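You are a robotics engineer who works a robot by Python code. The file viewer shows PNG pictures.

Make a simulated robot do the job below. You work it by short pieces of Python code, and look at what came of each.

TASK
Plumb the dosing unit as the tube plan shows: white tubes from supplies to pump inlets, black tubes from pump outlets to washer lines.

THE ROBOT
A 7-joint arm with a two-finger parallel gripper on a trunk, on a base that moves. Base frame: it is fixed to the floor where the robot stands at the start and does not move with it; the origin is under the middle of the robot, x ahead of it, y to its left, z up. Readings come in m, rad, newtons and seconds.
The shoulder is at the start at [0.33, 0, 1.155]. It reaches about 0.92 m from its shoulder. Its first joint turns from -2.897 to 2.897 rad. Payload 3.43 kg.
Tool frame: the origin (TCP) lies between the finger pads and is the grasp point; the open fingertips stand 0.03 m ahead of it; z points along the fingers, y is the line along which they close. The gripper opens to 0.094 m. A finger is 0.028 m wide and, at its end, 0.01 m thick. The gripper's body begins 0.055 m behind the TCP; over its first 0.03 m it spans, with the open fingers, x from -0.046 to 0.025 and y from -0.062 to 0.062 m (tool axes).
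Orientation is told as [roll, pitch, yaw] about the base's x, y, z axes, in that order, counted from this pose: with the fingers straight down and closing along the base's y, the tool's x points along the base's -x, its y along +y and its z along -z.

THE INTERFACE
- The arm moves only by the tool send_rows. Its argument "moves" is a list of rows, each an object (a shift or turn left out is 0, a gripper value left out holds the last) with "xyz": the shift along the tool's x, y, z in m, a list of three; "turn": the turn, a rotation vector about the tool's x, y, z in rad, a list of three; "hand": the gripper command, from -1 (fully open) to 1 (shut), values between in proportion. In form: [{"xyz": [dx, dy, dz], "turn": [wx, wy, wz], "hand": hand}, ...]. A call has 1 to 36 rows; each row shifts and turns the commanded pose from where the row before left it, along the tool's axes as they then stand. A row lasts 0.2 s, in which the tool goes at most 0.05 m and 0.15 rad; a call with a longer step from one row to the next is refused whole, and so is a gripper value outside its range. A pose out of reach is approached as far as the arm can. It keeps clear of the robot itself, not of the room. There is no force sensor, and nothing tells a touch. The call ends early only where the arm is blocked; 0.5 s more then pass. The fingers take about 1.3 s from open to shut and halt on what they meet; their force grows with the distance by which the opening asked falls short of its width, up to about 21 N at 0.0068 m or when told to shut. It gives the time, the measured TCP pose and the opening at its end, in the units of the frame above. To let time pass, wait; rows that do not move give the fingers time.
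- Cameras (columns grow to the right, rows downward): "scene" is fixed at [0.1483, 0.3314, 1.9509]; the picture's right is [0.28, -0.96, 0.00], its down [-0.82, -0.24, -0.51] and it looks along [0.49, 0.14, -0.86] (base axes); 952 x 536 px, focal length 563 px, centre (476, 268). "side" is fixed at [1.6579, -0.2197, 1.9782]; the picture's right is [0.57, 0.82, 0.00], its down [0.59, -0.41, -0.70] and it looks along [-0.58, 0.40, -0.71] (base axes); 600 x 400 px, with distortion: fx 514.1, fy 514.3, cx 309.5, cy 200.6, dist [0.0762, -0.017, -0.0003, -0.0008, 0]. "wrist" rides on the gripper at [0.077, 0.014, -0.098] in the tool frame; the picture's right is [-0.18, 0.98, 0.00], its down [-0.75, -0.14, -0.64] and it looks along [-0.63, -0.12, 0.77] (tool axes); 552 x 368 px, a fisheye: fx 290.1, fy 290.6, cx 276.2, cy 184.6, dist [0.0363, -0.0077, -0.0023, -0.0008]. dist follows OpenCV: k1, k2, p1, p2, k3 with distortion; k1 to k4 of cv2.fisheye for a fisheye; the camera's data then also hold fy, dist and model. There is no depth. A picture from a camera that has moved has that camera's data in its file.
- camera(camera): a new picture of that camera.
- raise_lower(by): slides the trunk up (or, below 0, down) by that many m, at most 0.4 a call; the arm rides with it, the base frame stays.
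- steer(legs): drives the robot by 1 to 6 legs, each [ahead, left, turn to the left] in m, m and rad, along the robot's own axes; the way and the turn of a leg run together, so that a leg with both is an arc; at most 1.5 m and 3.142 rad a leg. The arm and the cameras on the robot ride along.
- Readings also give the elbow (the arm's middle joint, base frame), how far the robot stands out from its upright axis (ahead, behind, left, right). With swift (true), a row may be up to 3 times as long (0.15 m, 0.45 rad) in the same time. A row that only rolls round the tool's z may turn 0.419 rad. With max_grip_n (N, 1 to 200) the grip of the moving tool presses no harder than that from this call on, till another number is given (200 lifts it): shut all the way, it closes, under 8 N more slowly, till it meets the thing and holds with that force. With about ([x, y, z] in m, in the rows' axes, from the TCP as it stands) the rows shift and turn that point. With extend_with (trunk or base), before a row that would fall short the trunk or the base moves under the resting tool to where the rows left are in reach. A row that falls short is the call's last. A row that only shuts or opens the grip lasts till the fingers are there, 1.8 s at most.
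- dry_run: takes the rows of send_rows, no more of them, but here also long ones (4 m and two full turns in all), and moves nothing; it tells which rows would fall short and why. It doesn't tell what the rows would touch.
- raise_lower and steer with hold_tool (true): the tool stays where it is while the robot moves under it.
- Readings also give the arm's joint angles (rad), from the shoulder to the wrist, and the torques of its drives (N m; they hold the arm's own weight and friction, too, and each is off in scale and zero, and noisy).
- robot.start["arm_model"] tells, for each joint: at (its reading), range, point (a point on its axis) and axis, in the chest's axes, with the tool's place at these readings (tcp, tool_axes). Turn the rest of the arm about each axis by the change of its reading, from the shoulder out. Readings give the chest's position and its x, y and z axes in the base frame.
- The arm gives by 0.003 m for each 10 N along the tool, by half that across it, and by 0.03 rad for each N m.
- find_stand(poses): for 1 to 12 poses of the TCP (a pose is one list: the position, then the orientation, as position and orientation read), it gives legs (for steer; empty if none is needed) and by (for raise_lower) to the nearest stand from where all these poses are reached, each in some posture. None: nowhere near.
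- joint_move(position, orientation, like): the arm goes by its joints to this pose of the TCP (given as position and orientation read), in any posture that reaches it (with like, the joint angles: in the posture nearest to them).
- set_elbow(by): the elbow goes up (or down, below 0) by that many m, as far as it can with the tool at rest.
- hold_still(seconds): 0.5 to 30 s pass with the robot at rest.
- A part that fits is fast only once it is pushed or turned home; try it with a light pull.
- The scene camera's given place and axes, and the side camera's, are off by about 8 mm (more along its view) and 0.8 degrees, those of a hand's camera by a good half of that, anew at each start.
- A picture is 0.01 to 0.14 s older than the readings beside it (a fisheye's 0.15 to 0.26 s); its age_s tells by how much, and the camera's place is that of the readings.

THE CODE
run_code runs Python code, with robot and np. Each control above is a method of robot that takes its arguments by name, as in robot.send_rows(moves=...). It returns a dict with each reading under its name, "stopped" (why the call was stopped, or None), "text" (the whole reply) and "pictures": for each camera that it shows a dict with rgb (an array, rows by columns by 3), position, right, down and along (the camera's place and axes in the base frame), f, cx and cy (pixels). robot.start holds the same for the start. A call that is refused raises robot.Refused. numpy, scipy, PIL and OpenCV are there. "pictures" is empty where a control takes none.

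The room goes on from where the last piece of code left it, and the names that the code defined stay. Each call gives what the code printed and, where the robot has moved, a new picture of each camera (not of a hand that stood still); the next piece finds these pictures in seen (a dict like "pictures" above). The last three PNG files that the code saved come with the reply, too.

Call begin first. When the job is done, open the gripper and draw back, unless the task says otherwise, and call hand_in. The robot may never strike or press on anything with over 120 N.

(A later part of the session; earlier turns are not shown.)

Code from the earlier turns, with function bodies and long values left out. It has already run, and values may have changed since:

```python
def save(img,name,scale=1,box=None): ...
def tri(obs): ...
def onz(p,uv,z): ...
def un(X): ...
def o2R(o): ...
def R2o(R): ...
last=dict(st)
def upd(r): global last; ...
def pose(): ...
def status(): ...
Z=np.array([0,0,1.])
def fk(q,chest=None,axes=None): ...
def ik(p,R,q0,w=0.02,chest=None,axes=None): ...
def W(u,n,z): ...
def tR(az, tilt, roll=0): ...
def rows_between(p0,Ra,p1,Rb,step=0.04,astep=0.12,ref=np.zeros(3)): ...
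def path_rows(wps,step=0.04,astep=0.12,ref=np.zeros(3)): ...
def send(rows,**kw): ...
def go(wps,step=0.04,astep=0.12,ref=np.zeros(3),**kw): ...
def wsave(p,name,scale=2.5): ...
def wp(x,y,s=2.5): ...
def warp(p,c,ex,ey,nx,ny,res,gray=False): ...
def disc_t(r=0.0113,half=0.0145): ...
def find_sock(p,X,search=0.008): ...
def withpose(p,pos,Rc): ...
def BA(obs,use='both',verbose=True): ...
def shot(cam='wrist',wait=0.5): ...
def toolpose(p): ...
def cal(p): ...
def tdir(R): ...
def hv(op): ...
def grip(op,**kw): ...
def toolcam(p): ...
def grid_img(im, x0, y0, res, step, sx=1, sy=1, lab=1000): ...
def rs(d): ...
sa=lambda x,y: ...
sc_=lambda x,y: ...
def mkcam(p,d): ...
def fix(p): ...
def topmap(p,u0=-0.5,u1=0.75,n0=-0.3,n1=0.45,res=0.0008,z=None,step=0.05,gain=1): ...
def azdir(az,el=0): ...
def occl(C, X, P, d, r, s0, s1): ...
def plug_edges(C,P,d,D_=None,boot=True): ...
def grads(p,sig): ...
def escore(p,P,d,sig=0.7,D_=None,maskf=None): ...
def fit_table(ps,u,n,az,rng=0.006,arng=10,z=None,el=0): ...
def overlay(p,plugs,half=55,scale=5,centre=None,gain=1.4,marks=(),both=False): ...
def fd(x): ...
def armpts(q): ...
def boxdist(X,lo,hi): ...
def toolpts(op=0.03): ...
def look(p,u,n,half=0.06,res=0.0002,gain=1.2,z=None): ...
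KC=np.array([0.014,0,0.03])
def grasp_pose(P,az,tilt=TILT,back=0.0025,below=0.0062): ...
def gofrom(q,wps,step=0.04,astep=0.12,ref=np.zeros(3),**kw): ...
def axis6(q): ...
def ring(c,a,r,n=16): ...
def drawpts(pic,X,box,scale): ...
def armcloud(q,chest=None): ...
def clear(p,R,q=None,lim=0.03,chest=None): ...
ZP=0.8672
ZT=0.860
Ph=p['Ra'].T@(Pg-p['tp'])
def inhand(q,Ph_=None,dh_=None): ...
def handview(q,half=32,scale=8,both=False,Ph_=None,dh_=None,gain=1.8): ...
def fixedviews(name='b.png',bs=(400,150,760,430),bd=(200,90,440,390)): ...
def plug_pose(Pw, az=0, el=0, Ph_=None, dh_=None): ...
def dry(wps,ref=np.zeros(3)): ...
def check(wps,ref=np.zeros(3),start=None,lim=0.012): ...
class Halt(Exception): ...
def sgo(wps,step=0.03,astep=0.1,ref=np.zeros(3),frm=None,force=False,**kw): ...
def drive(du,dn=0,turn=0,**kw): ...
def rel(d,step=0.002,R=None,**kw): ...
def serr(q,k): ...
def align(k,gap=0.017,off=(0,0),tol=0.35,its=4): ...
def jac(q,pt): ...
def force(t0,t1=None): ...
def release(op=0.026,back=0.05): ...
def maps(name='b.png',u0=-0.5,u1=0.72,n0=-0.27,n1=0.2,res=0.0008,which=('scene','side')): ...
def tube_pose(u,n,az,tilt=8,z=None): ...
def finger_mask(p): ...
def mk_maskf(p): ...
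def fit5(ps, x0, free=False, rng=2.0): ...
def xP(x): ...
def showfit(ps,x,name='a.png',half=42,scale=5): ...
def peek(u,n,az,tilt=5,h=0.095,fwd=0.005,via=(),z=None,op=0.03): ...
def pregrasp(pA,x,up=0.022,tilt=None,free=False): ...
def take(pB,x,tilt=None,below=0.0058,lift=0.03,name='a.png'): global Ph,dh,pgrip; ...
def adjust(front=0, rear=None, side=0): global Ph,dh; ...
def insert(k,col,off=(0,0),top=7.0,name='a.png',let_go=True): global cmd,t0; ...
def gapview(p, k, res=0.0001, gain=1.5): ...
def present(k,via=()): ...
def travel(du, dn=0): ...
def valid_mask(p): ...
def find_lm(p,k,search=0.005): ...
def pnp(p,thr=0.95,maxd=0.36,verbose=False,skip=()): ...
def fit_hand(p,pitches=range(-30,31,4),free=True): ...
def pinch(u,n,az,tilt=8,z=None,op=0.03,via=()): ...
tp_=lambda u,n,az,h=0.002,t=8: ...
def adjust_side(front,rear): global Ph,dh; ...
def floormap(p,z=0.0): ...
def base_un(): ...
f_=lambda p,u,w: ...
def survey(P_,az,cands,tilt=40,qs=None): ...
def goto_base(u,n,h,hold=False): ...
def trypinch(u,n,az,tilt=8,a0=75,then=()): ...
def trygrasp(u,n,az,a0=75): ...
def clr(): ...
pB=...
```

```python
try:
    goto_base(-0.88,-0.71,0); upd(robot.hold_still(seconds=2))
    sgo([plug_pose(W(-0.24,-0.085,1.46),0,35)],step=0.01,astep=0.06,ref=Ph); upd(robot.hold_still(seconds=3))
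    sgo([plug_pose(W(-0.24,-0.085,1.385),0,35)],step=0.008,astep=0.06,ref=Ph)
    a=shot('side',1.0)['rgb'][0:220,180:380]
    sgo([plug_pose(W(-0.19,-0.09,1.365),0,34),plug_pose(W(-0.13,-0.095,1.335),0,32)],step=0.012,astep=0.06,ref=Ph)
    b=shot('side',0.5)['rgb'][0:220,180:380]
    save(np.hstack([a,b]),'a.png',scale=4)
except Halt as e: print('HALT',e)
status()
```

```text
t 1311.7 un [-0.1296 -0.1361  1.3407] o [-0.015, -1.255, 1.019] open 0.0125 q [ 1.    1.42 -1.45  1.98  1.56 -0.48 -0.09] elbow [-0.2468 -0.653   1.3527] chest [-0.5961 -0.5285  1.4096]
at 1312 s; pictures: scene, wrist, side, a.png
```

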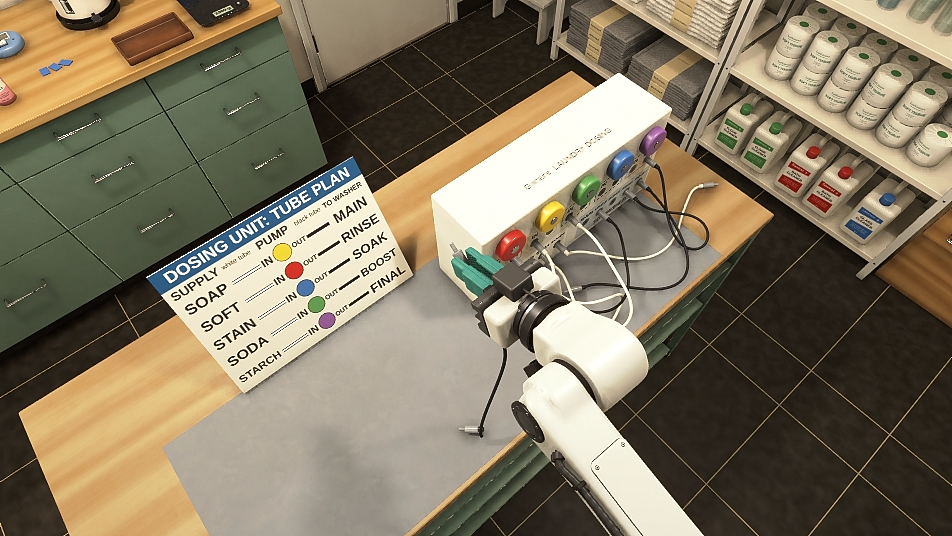

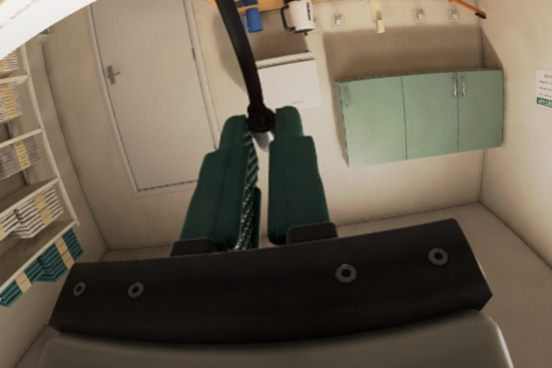

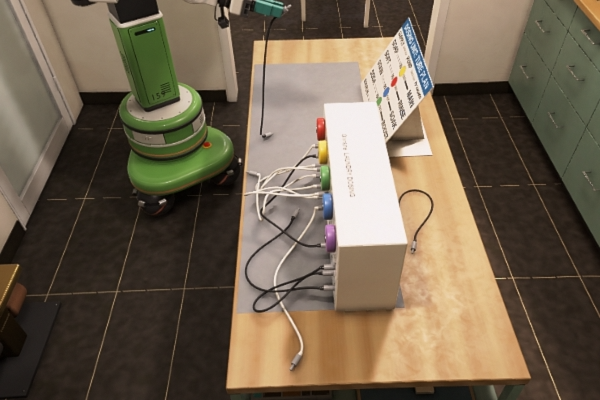

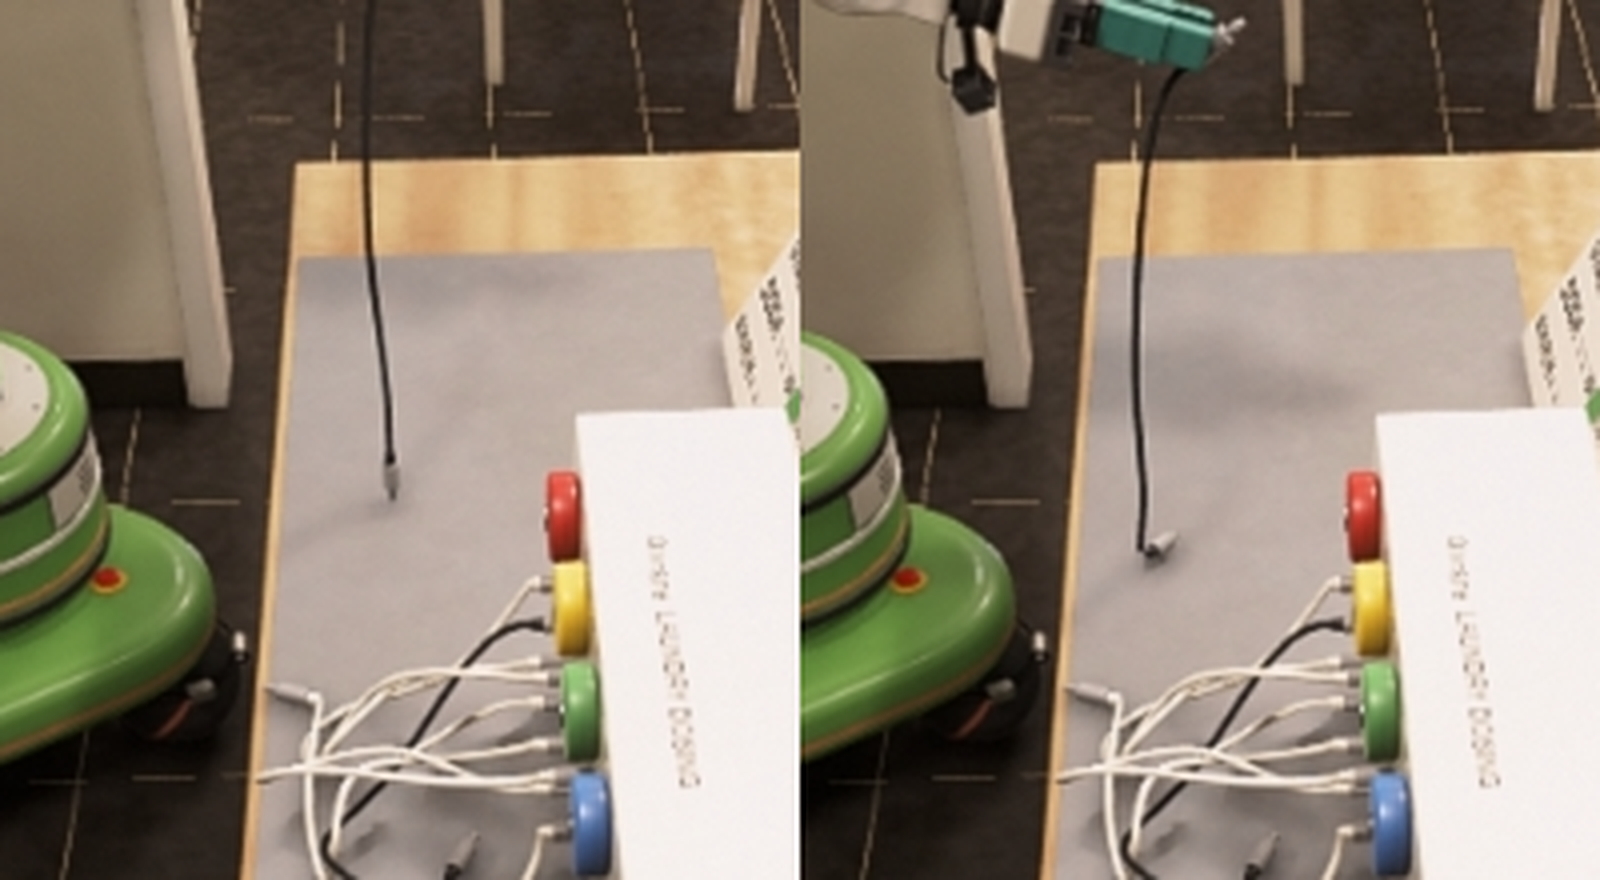

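```python
try:
    drive(0.14,hold_tool=True)
    sgo([plug_pose(W(-0.03,-0.105,1.28),0,27),plug_pose(W(0.07,-0.115,1.21),-5,20)],step=0.012,astep=0.06,ref=Ph)
    drive(0.25,hold_tool=True)
    a=shot('side',0.5)['rgb'][60:280,180:380]
    sgo([plug_pose(W(0.17,-0.125,1.13),-10,12),plug_pose(W(0.25,-0.13,1.06),-10,5)],step=0.012,astep=0.06,ref=Ph)
    drive(0.29,hold_tool=True)
    b=shot('side',0.5)['rgb'][60:280,180:380]
    save(np.hstack([a,b]),'a.png',scale=4)
except Halt as e: print('HALT',e)
status()
```

```text
t 1342.4 un [ 0.2496 -0.1621  1.0827] o [0.002, -0.788, 0.835] open 0.0125 q [ 1.04  0.8  -2.22  2.47  0.12 -1.24  0.73] elbow [ 0.3179 -0.6154  1.1329] chest [ 0.0847 -0.5266  1.4097]
at 1342 s; pictures: scene, wrist, side, a.png
```

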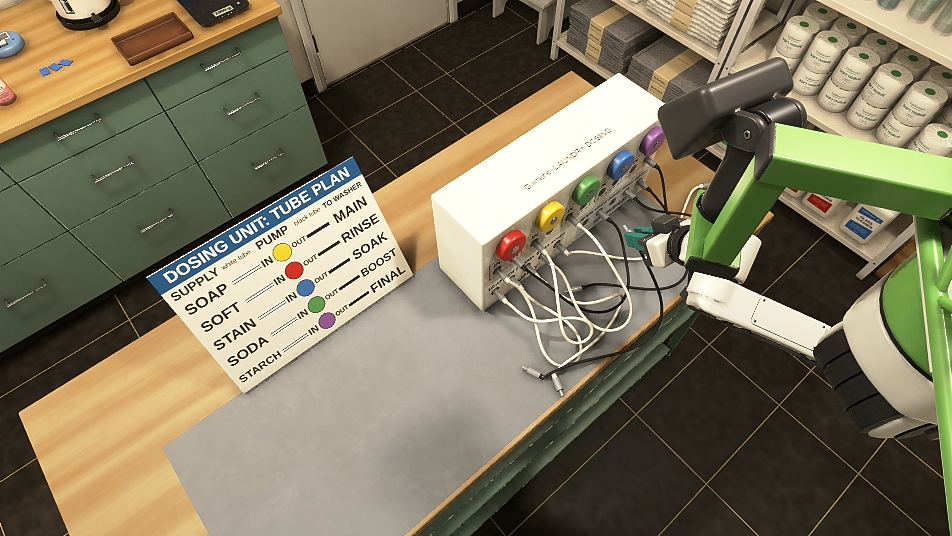

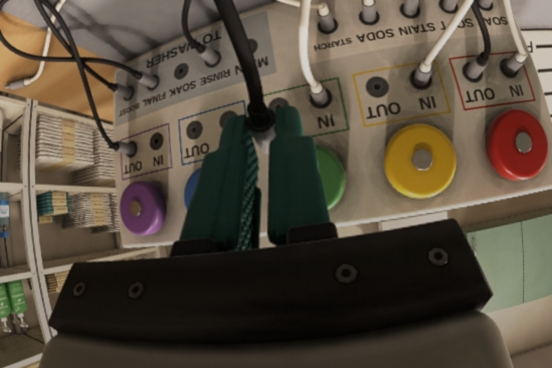

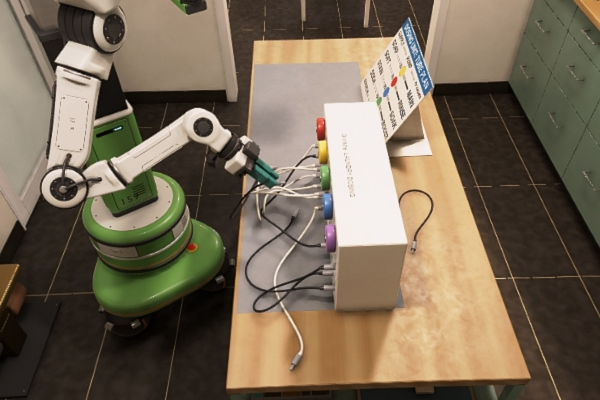

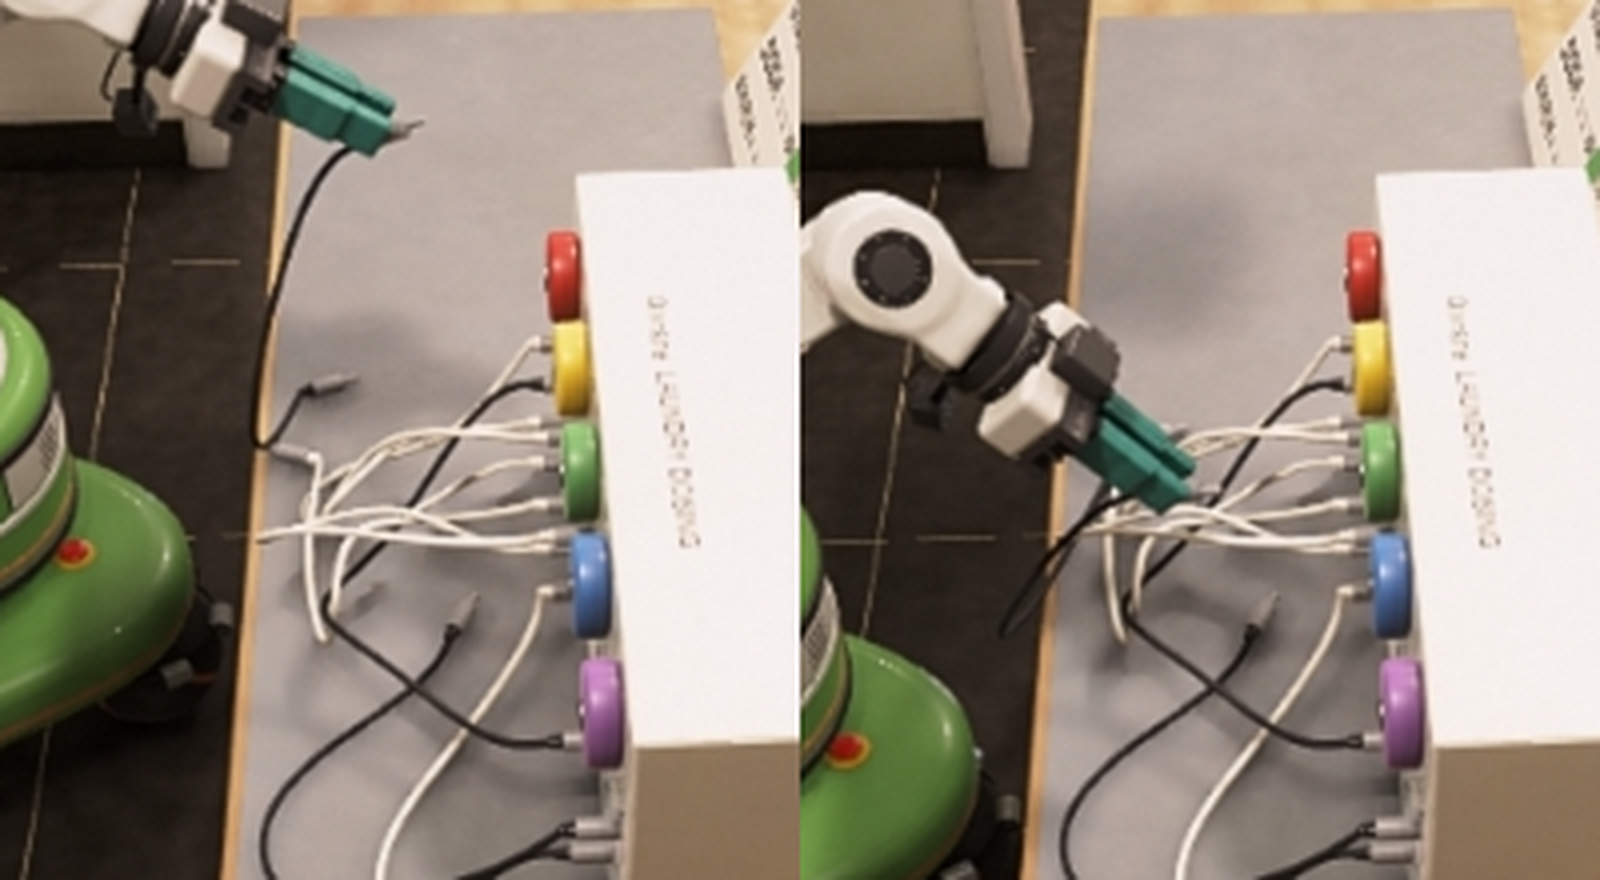

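```python
try:
    p=present('L6',via=[plug_pose(W(0.295,-0.085,1.01),0,0)])
    fixedviews('b.png',bs=(440,180,740,440),bd=(210,130,370,300))
except Halt as e: print('HALT',e)
```

```text
pnp 7 [ 0.5  0.3  0.  -0.5 -0.7 -0. ] rms 0.04
t 1346.3 un [ 0.3014 -0.0559  0.9416] o [-0.001, -0.695, 1.011] open 0.0125 q [ 0.69  0.77 -1.98  1.84  0.4  -0.85  0.48] elbow [ 0.3352 -0.5232  1.1322] chest [ 0.0841 -0.5268  1.4104]
at 1346 s; pictures: scene, wrist, side, a.png, b.png
```

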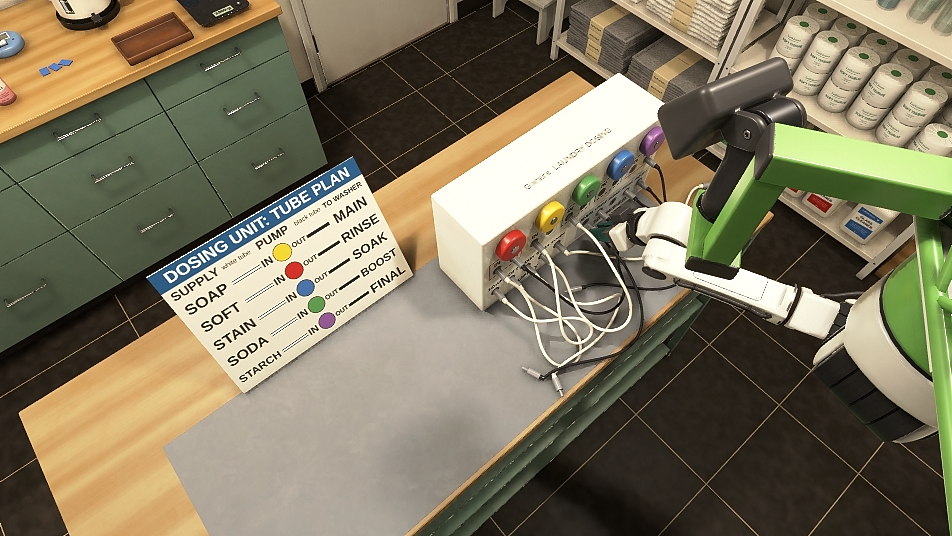

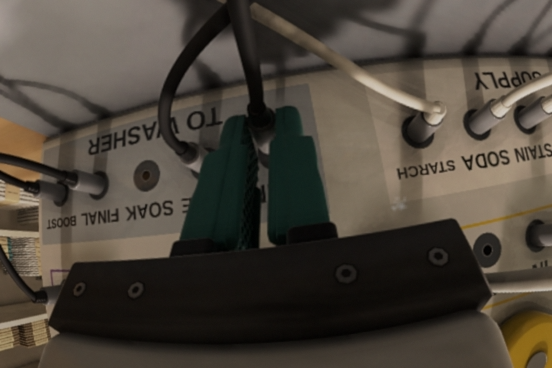

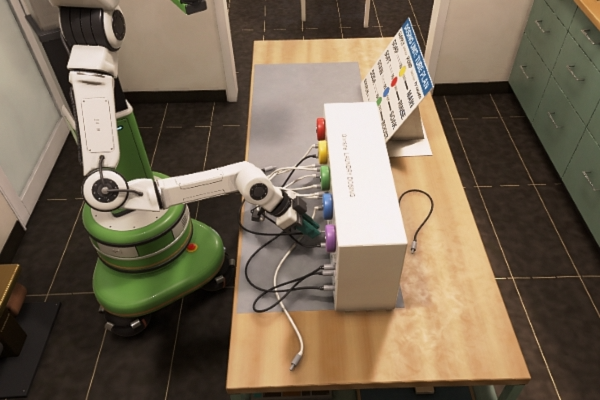

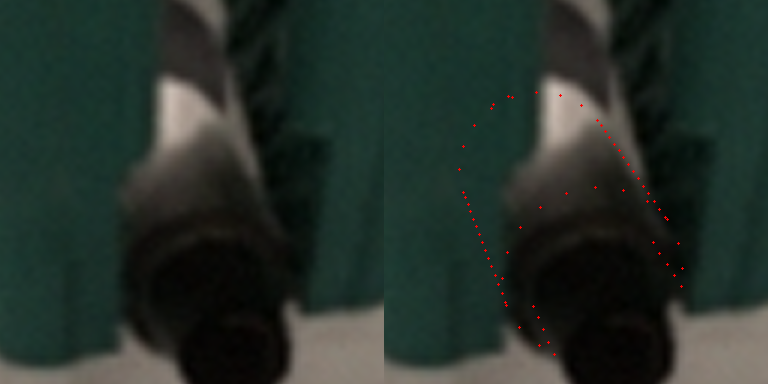

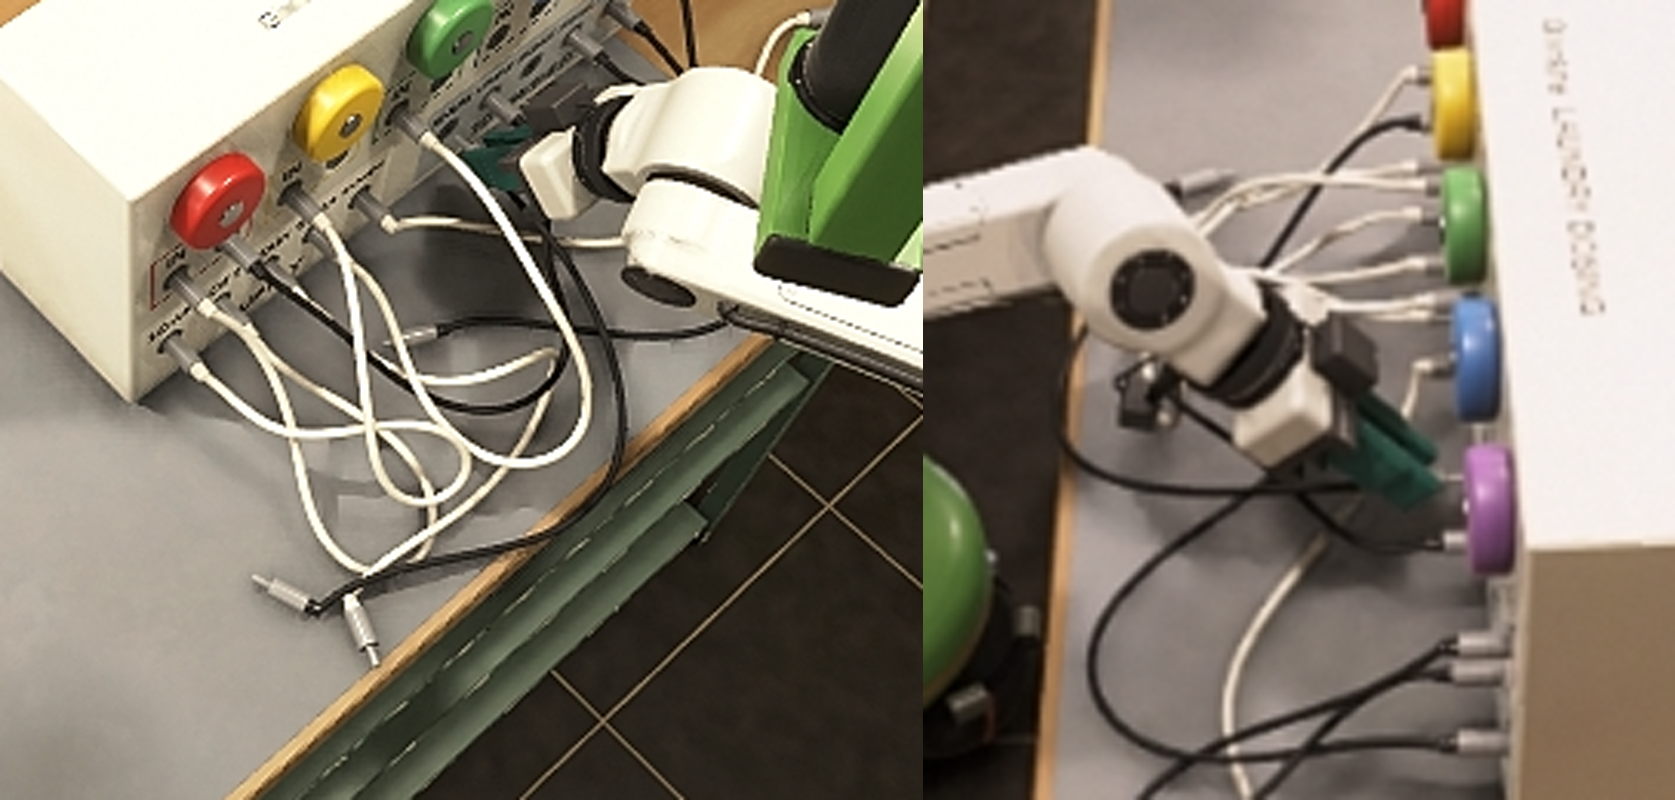

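```python
adjust(2.8,-4.2)
try:
    q=align('L6',gap=0.019)
    save(handview(q,both=True,gain=2.6,scale=7),'b.png')
except Halt as e:
    print('HALT',e)
status()
```

```text
Ph [-0.0094  0.0007  0.0389] pitch change 7.0
 align L6 [ -0.74 -23.87   2.31] ang 6.91 n 7
 align L6 [ -0.56 -19.78   0.38] ang 0.19 n 5
 align L6 [  0.15 -18.88  -0.02] ang 0.22 n 5
t 1349.6 un [ 0.3018 -0.0476  0.9434] o [-0.003, -0.578, 1.007] open 0.0125 q [ 0.58  0.83 -1.92  1.83  0.5  -0.98  0.5 ] elbow [ 0.3463 -0.4969  1.1504] chest [ 0.0841 -0.5267  1.4104]
at 1350 s; pictures: scene, wrist, side, b.png
```

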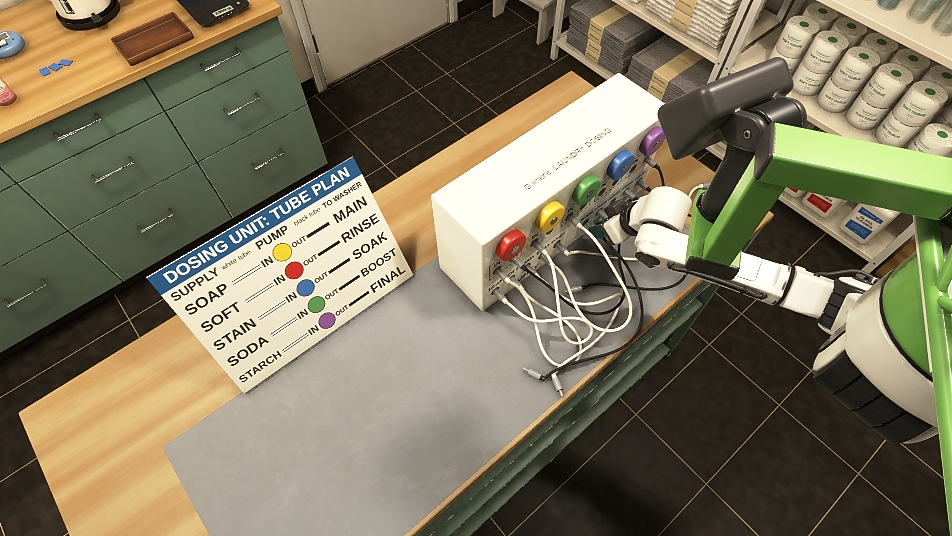

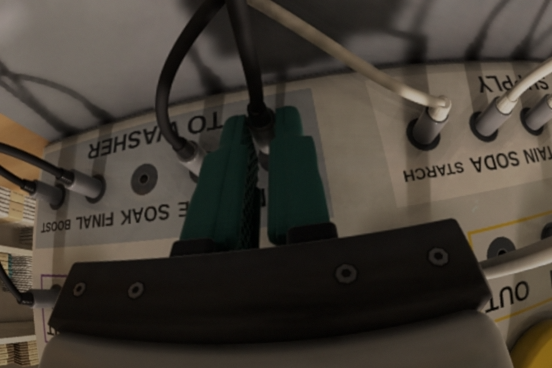

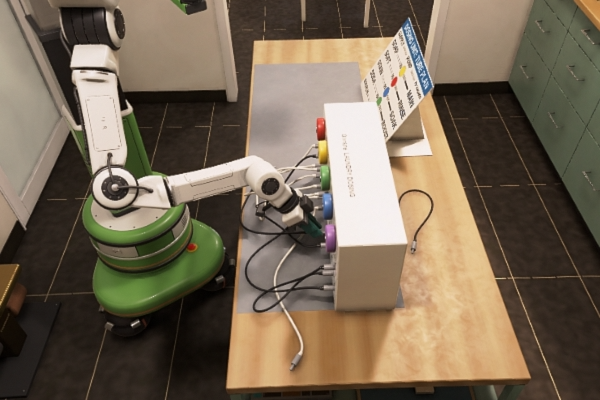

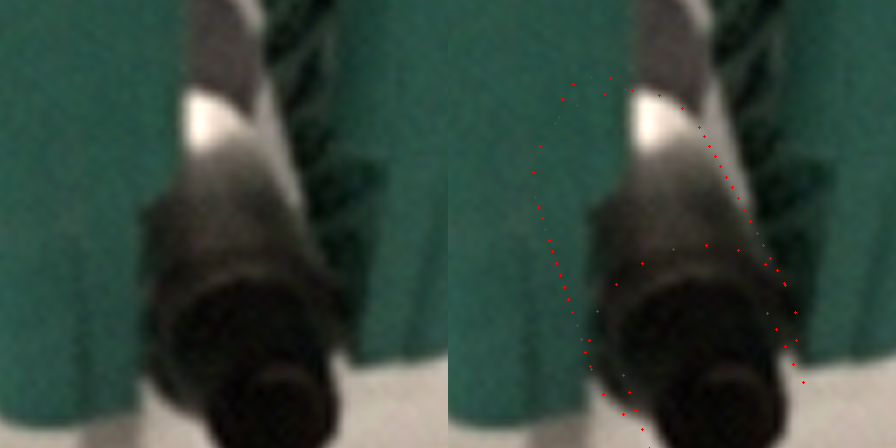

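```python
try:
    insert('L6','B')
except Halt as e:
    print('HALT',e)
status()
```

```text
align L6 [  0.12 -18.88  -0.03] ang 0.22 n 5
 align L6 [ -0.09 -17.38  -0.26] ang 0.25 n 5
 cmd -6.0 meas [ 0.  -7.5  0.2] 6 0.0125 F [ 1.3  5.3 -0.5]
 cmd 1.0 meas [ 0.1 -3.2 -0.8] 6 0.0125 F [ 0.6 11.7  1.3]
 cmd 5.0 meas [ 0.1 -1.2 -0.8] 6 0.0125 F [ 1.  18.6  0.9]
 cmd 7.0 meas [ 0.  -1.1 -0.8] 6 0.0125 F [ 1.8 24.1 -1.4]
 cmd -2.6 meas [ 0.1 -1.1  0. ] 6 0.0125 F [1.3 0.4 1.8]
 cmd -3.8 meas [ 0.1 -1.1  0.4] 6 0.0125 F [-0.3 -5.3  2.8]
SEATED L6 {'L1': 'W', 'L5': 'W', 'L10': 'B', 'L9': 'B', 'U10': 'B', 'L2': 'W', 'U1': 'W', 'L3': 'W', 'L7': 'B', 'U2': 'B', 'L4': 'W', 'U5': 'W', 'U3': 'W', 'L6': 'B'}
t 1363.6 un [ 0.3035 -0.0661  1.0249] o [0.004, -0.569, 1.009] open 0.0265 q [ 0.62  0.94 -1.86  2.05  0.61 -1.14  0.54] elbow [ 0.3811 -0.5103  1.1851] chest [ 0.0844 -0.5268  1.409 ]
at 1364 s; pictures: scene, wrist, side, a.png
```

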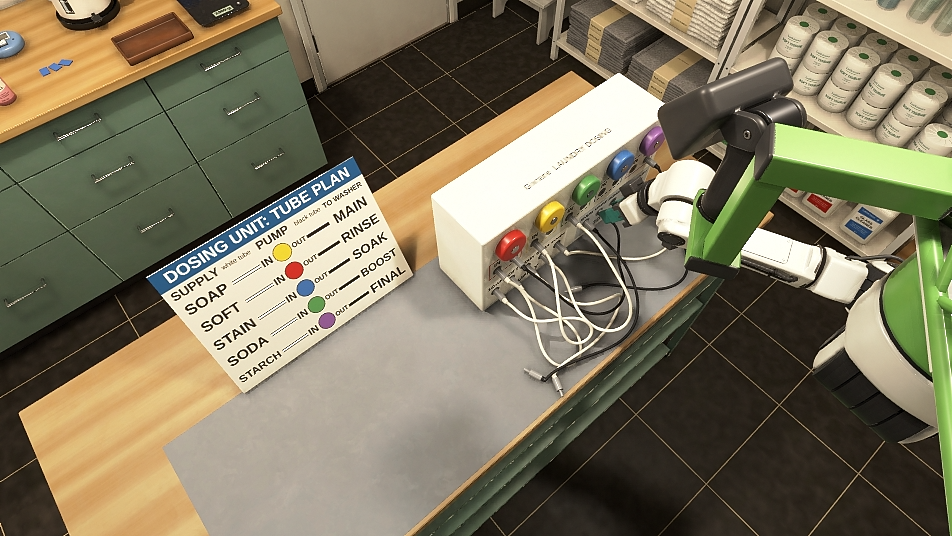

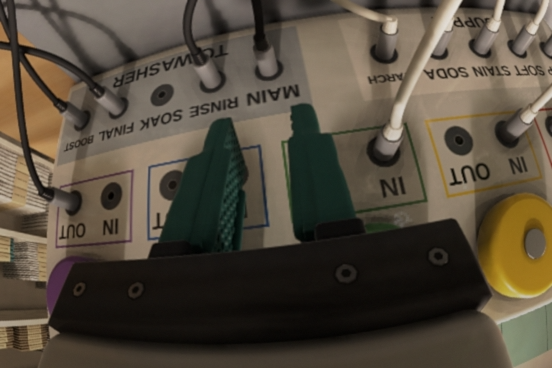

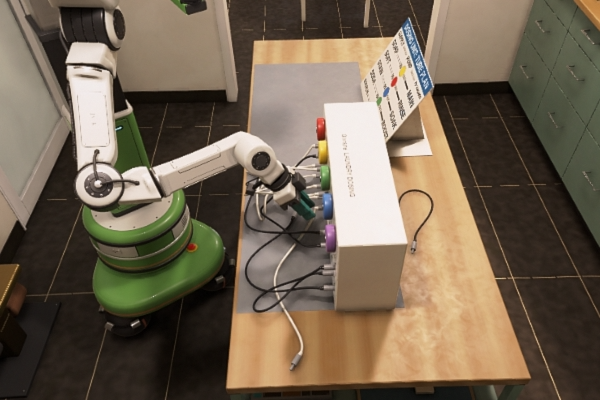

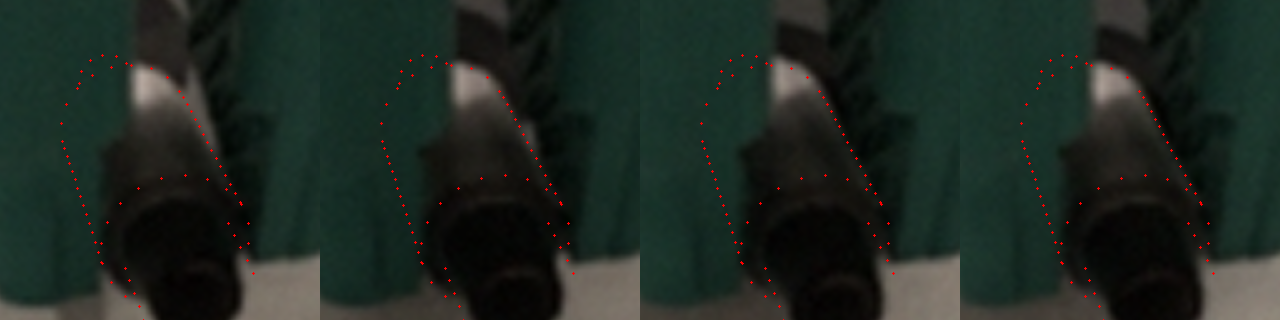

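```python
try:
    sgo([(W(0.30,-0.135,1.11),tR(0,20))]); drive(-0.29)
    pA=peek(-0.012,-0.185,25,fwd=-0.0,via=[(W(-0.01,-0.17,1.06),tR(20,8))])
    save(look(pA,0.0,-0.175,half=0.07,res=0.0002),'a.png')
except Halt as e: print('HALT',e)
status()
```

```text
t 1370.4 un [-0.0114 -0.1847  0.9633] o [-0.003, -0.087, 1.448] open 0.0294 q [ 0.63  1.11 -2.07  2.14  0.89 -1.36  0.23] elbow [ 0.122  -0.5144  1.2305] chest [-0.207  -0.5258  1.4116]
at 1370 s; pictures: scene, wrist, side, a.png
```

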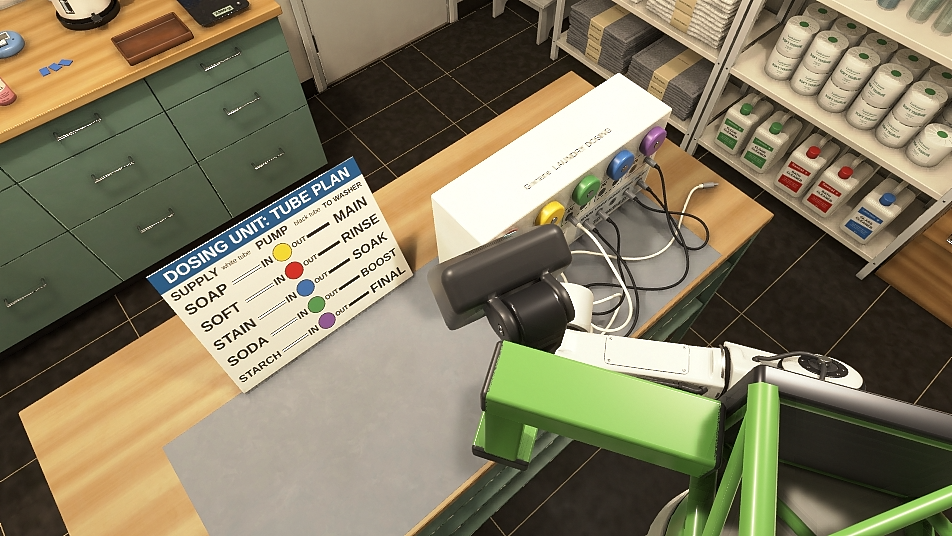

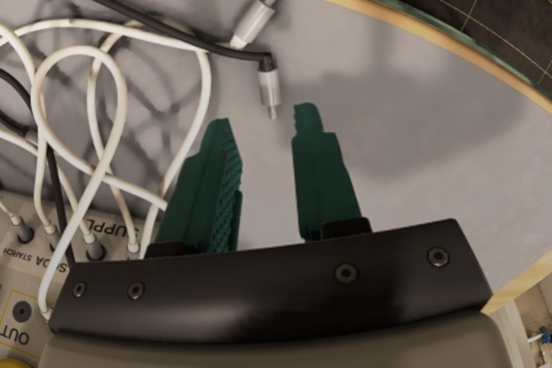

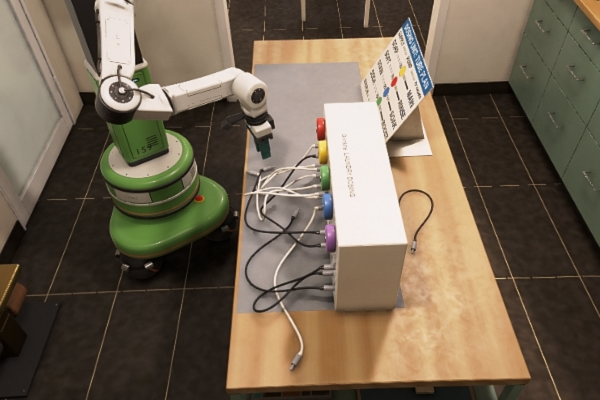

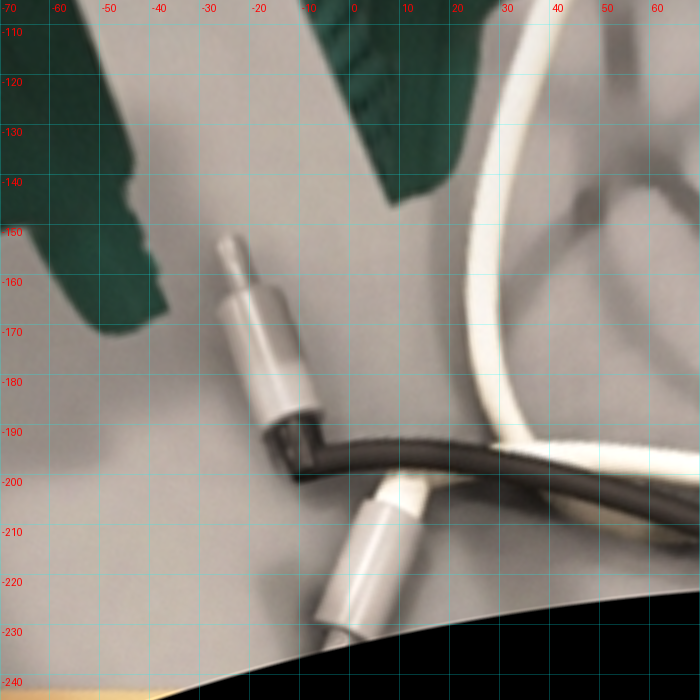

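```python
def nose(u,n,az,tilt=15,op=0.024,via=()):
    d=un(azdir(az)+W(0,0,0)); u0,n0=u-0.008*d[0],n-0.008*d[1]
    grip(op); gp,gR=tube_pose(u0,n0,az,tilt,ZT+0.0015)
    sgo(list(via)+[(gp+Z*0.06,gR),(gp+Z*0.02,gR)]); p=pnp(shot())
    sgo([(gp,gR)],frm=p,step=0.005)
    grip(0,max_grip_n=15); print(last['opening'])
    if not 0.011<last['opening']<0.015: raise Halt('odd')
    return u0,n0
try:
    u0,n0=nose(-0.020,-0.166,20)
    sgo([tp_(u0,n0,20,0.008,15),tp_(-0.045,-0.17,55,0.008,15),tp_(-0.075,-0.175,82,0.008,15),tp_(-0.075,-0.175,82,0.0018,15)],step=0.006,astep=0.06,ref=KC)
    grip(0.028); rel(Z*0.05,step=0.012)
    pA=peek(-0.07,-0.178,80,fwd=0.0)
    save(look(pA,-0.05,-0.185,half=0.07,res=0.0002),'a.png')
except Halt as e: print('HALT',e)
status()
```

```text
0.0131
t 1385.2 un [-0.0697 -0.1768  0.9612] o [-0.006, -0.091, 2.404] open 0.028 q [ 0.39  1.33 -2.2   2.16  1.02 -1.14 -0.46] elbow [ 0.1375 -0.4357  1.2988] chest [-0.2069 -0.5275  1.4089]
at 1385 s; pictures: scene, wrist, side, a.png
```

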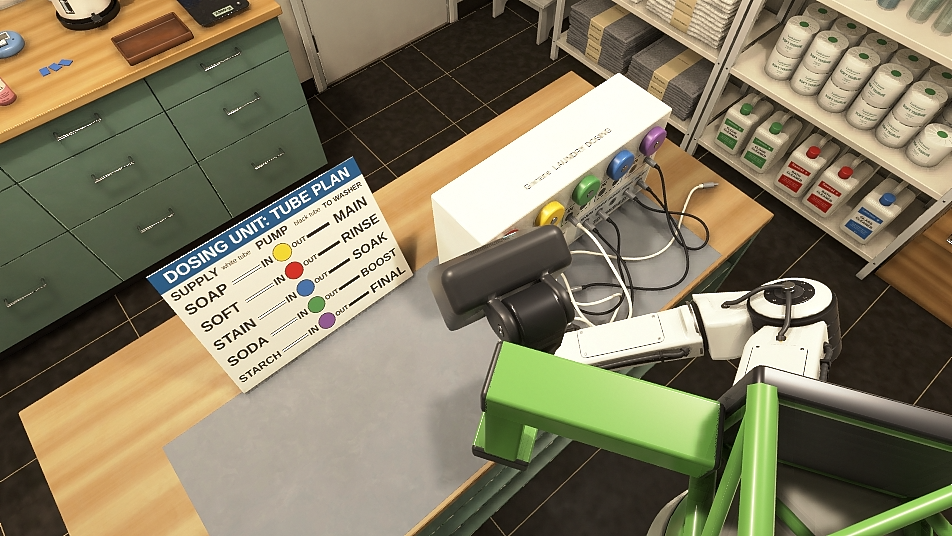

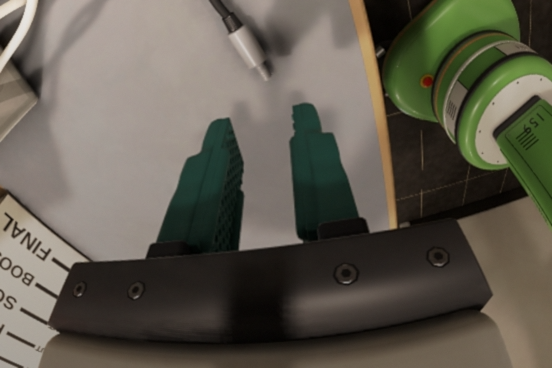

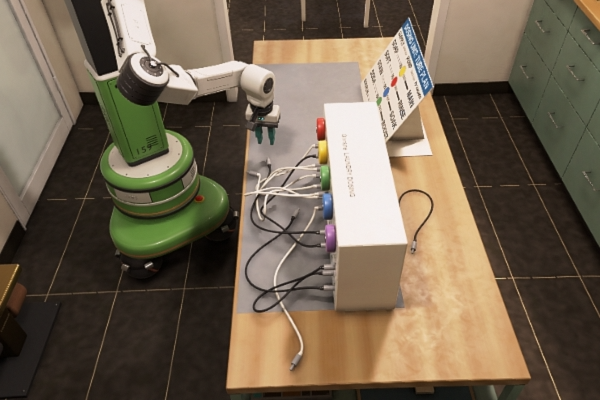

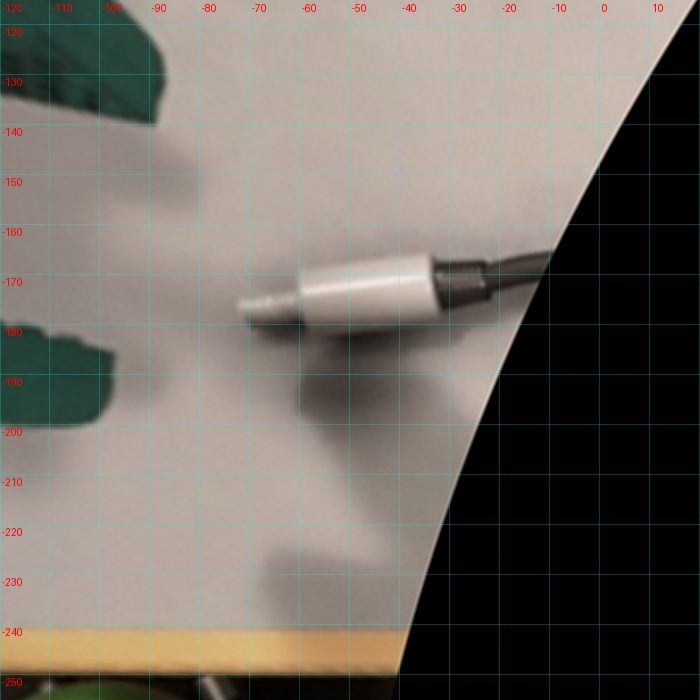

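```python
try:
    f=fit_table([pA],-0.0575,-0.1755,97,0.003,5); print(f)
    pB,x=pregrasp(pA,[f[0]*1000,f[1]*1000,ZP*1000,f[2],0])
except Halt as e: print('HALT',e)
status()
```

```text
(np.float64(-0.05782957229407454), np.float64(-0.17569210837783458), np.float64(97.97029484827337), np.float64(0.1630492706119396))
fit2 [ -58.1 -175.5  866.2   97.6    0.6] 0.161
t 1387.9 un [-0.026  -0.1717  0.9162] o [0.002, -0.692, 2.721] open 0.028 q [ 0.42  1.18 -2.    1.6   1.88 -1.15 -1.68] elbow [ 0.1231 -0.4477  1.255 ] chest [-0.2064 -0.5276  1.4094]
at 1388 s; pictures: scene, wrist, side, a.png
```

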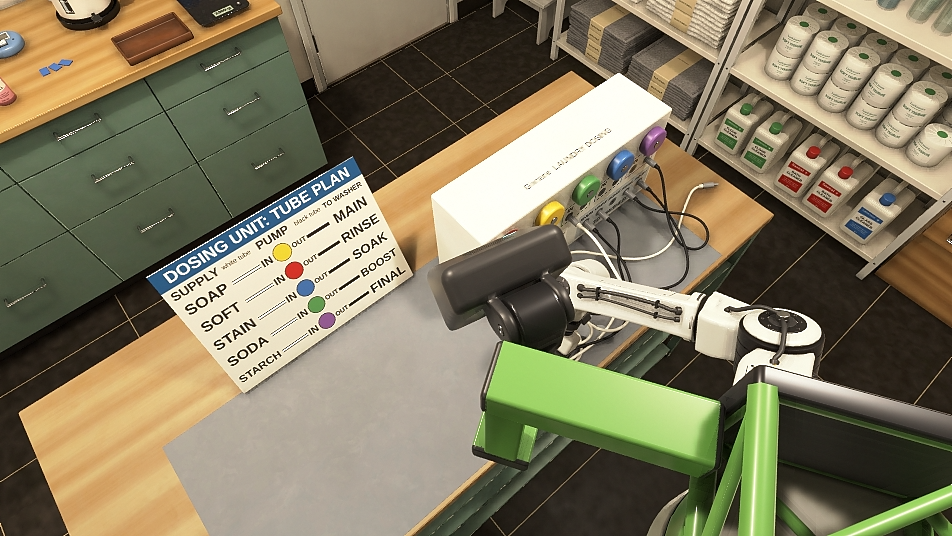

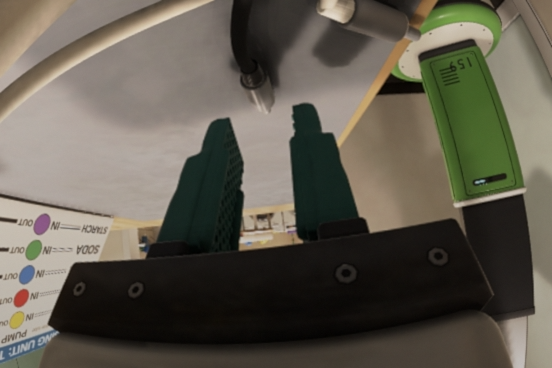

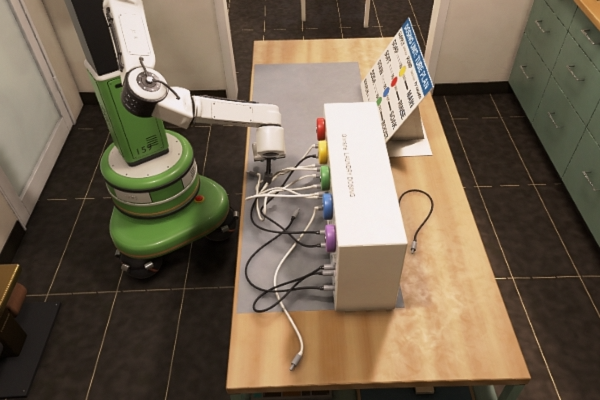

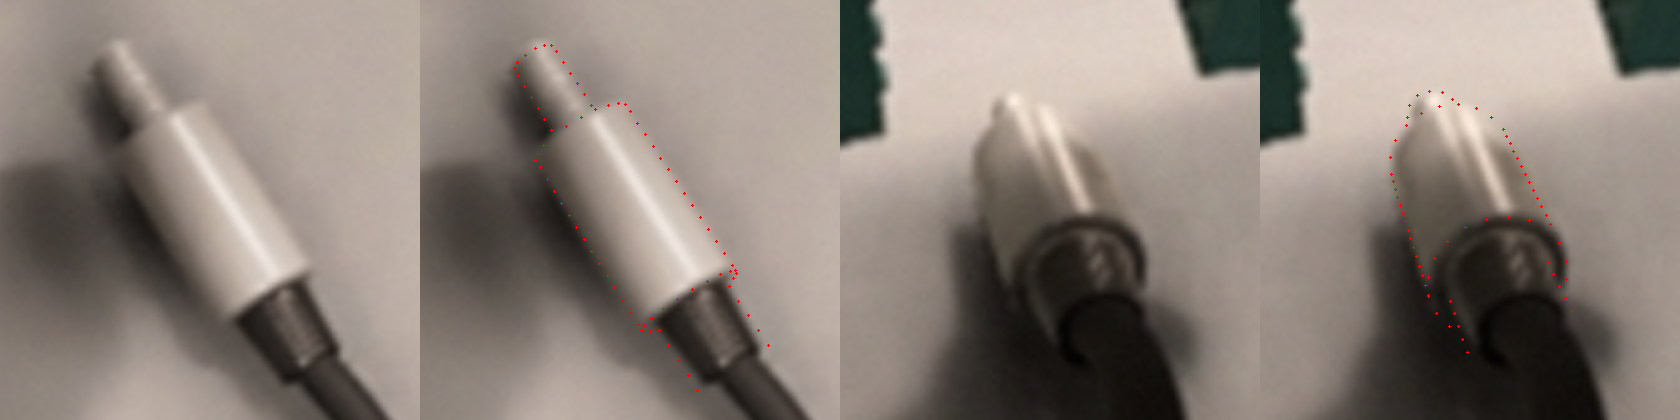

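```python
try:
    x=np.array([-58.1,-175.5,866.7,97.6,0.4])
    p=take(pB,x,below=0.0062,name='b.png')
    sgo([plug_pose(W(-0.04,-0.185,0.96),88),plug_pose(W(0.01,-0.2,1.03),60,3),plug_pose(W(0.06,-0.17,1.07),30,3)],step=0.015,astep=0.07,ref=Ph)
    drive(0.12); status()
    p=present('U4',via=[plug_pose(W(0.179,-0.11,1.06),0,0)])
    fixedviews('c.png',bs=(440,180,740,440),bd=(210,130,370,300))
except Halt as e: print('HALT',e)
```

```text
Ph [-0.0081  0.0004  0.0404] dh [-0.7671 -0.0003  0.6416]
opening 0.013
t 1399.4 un [ 0.1982 -0.2002  1.0955] o [0.003, -0.75, 1.523] open 0.013 q [ 0.94  1.56 -2.05  2.22  1.54 -0.48 -0.39] elbow [ 0.2687 -0.6337  1.3906] chest [-0.0868 -0.5265  1.4135]
pnp 12 [0.5 0.5 0.3 0.2 0.3 0.9] rms 0.04
t 1403.7 un [ 0.1797 -0.0564  1.0226] o [0.0, -0.698, 1.01] open 0.013 q [ 0.66  1.04 -1.95  1.95  0.59 -0.84  0.57] elbow [ 0.2296 -0.5239  1.2133] chest [-0.0868 -0.5262  1.4134]
at 1404 s; pictures: scene, wrist, side, b.png, a.png, c.png
```

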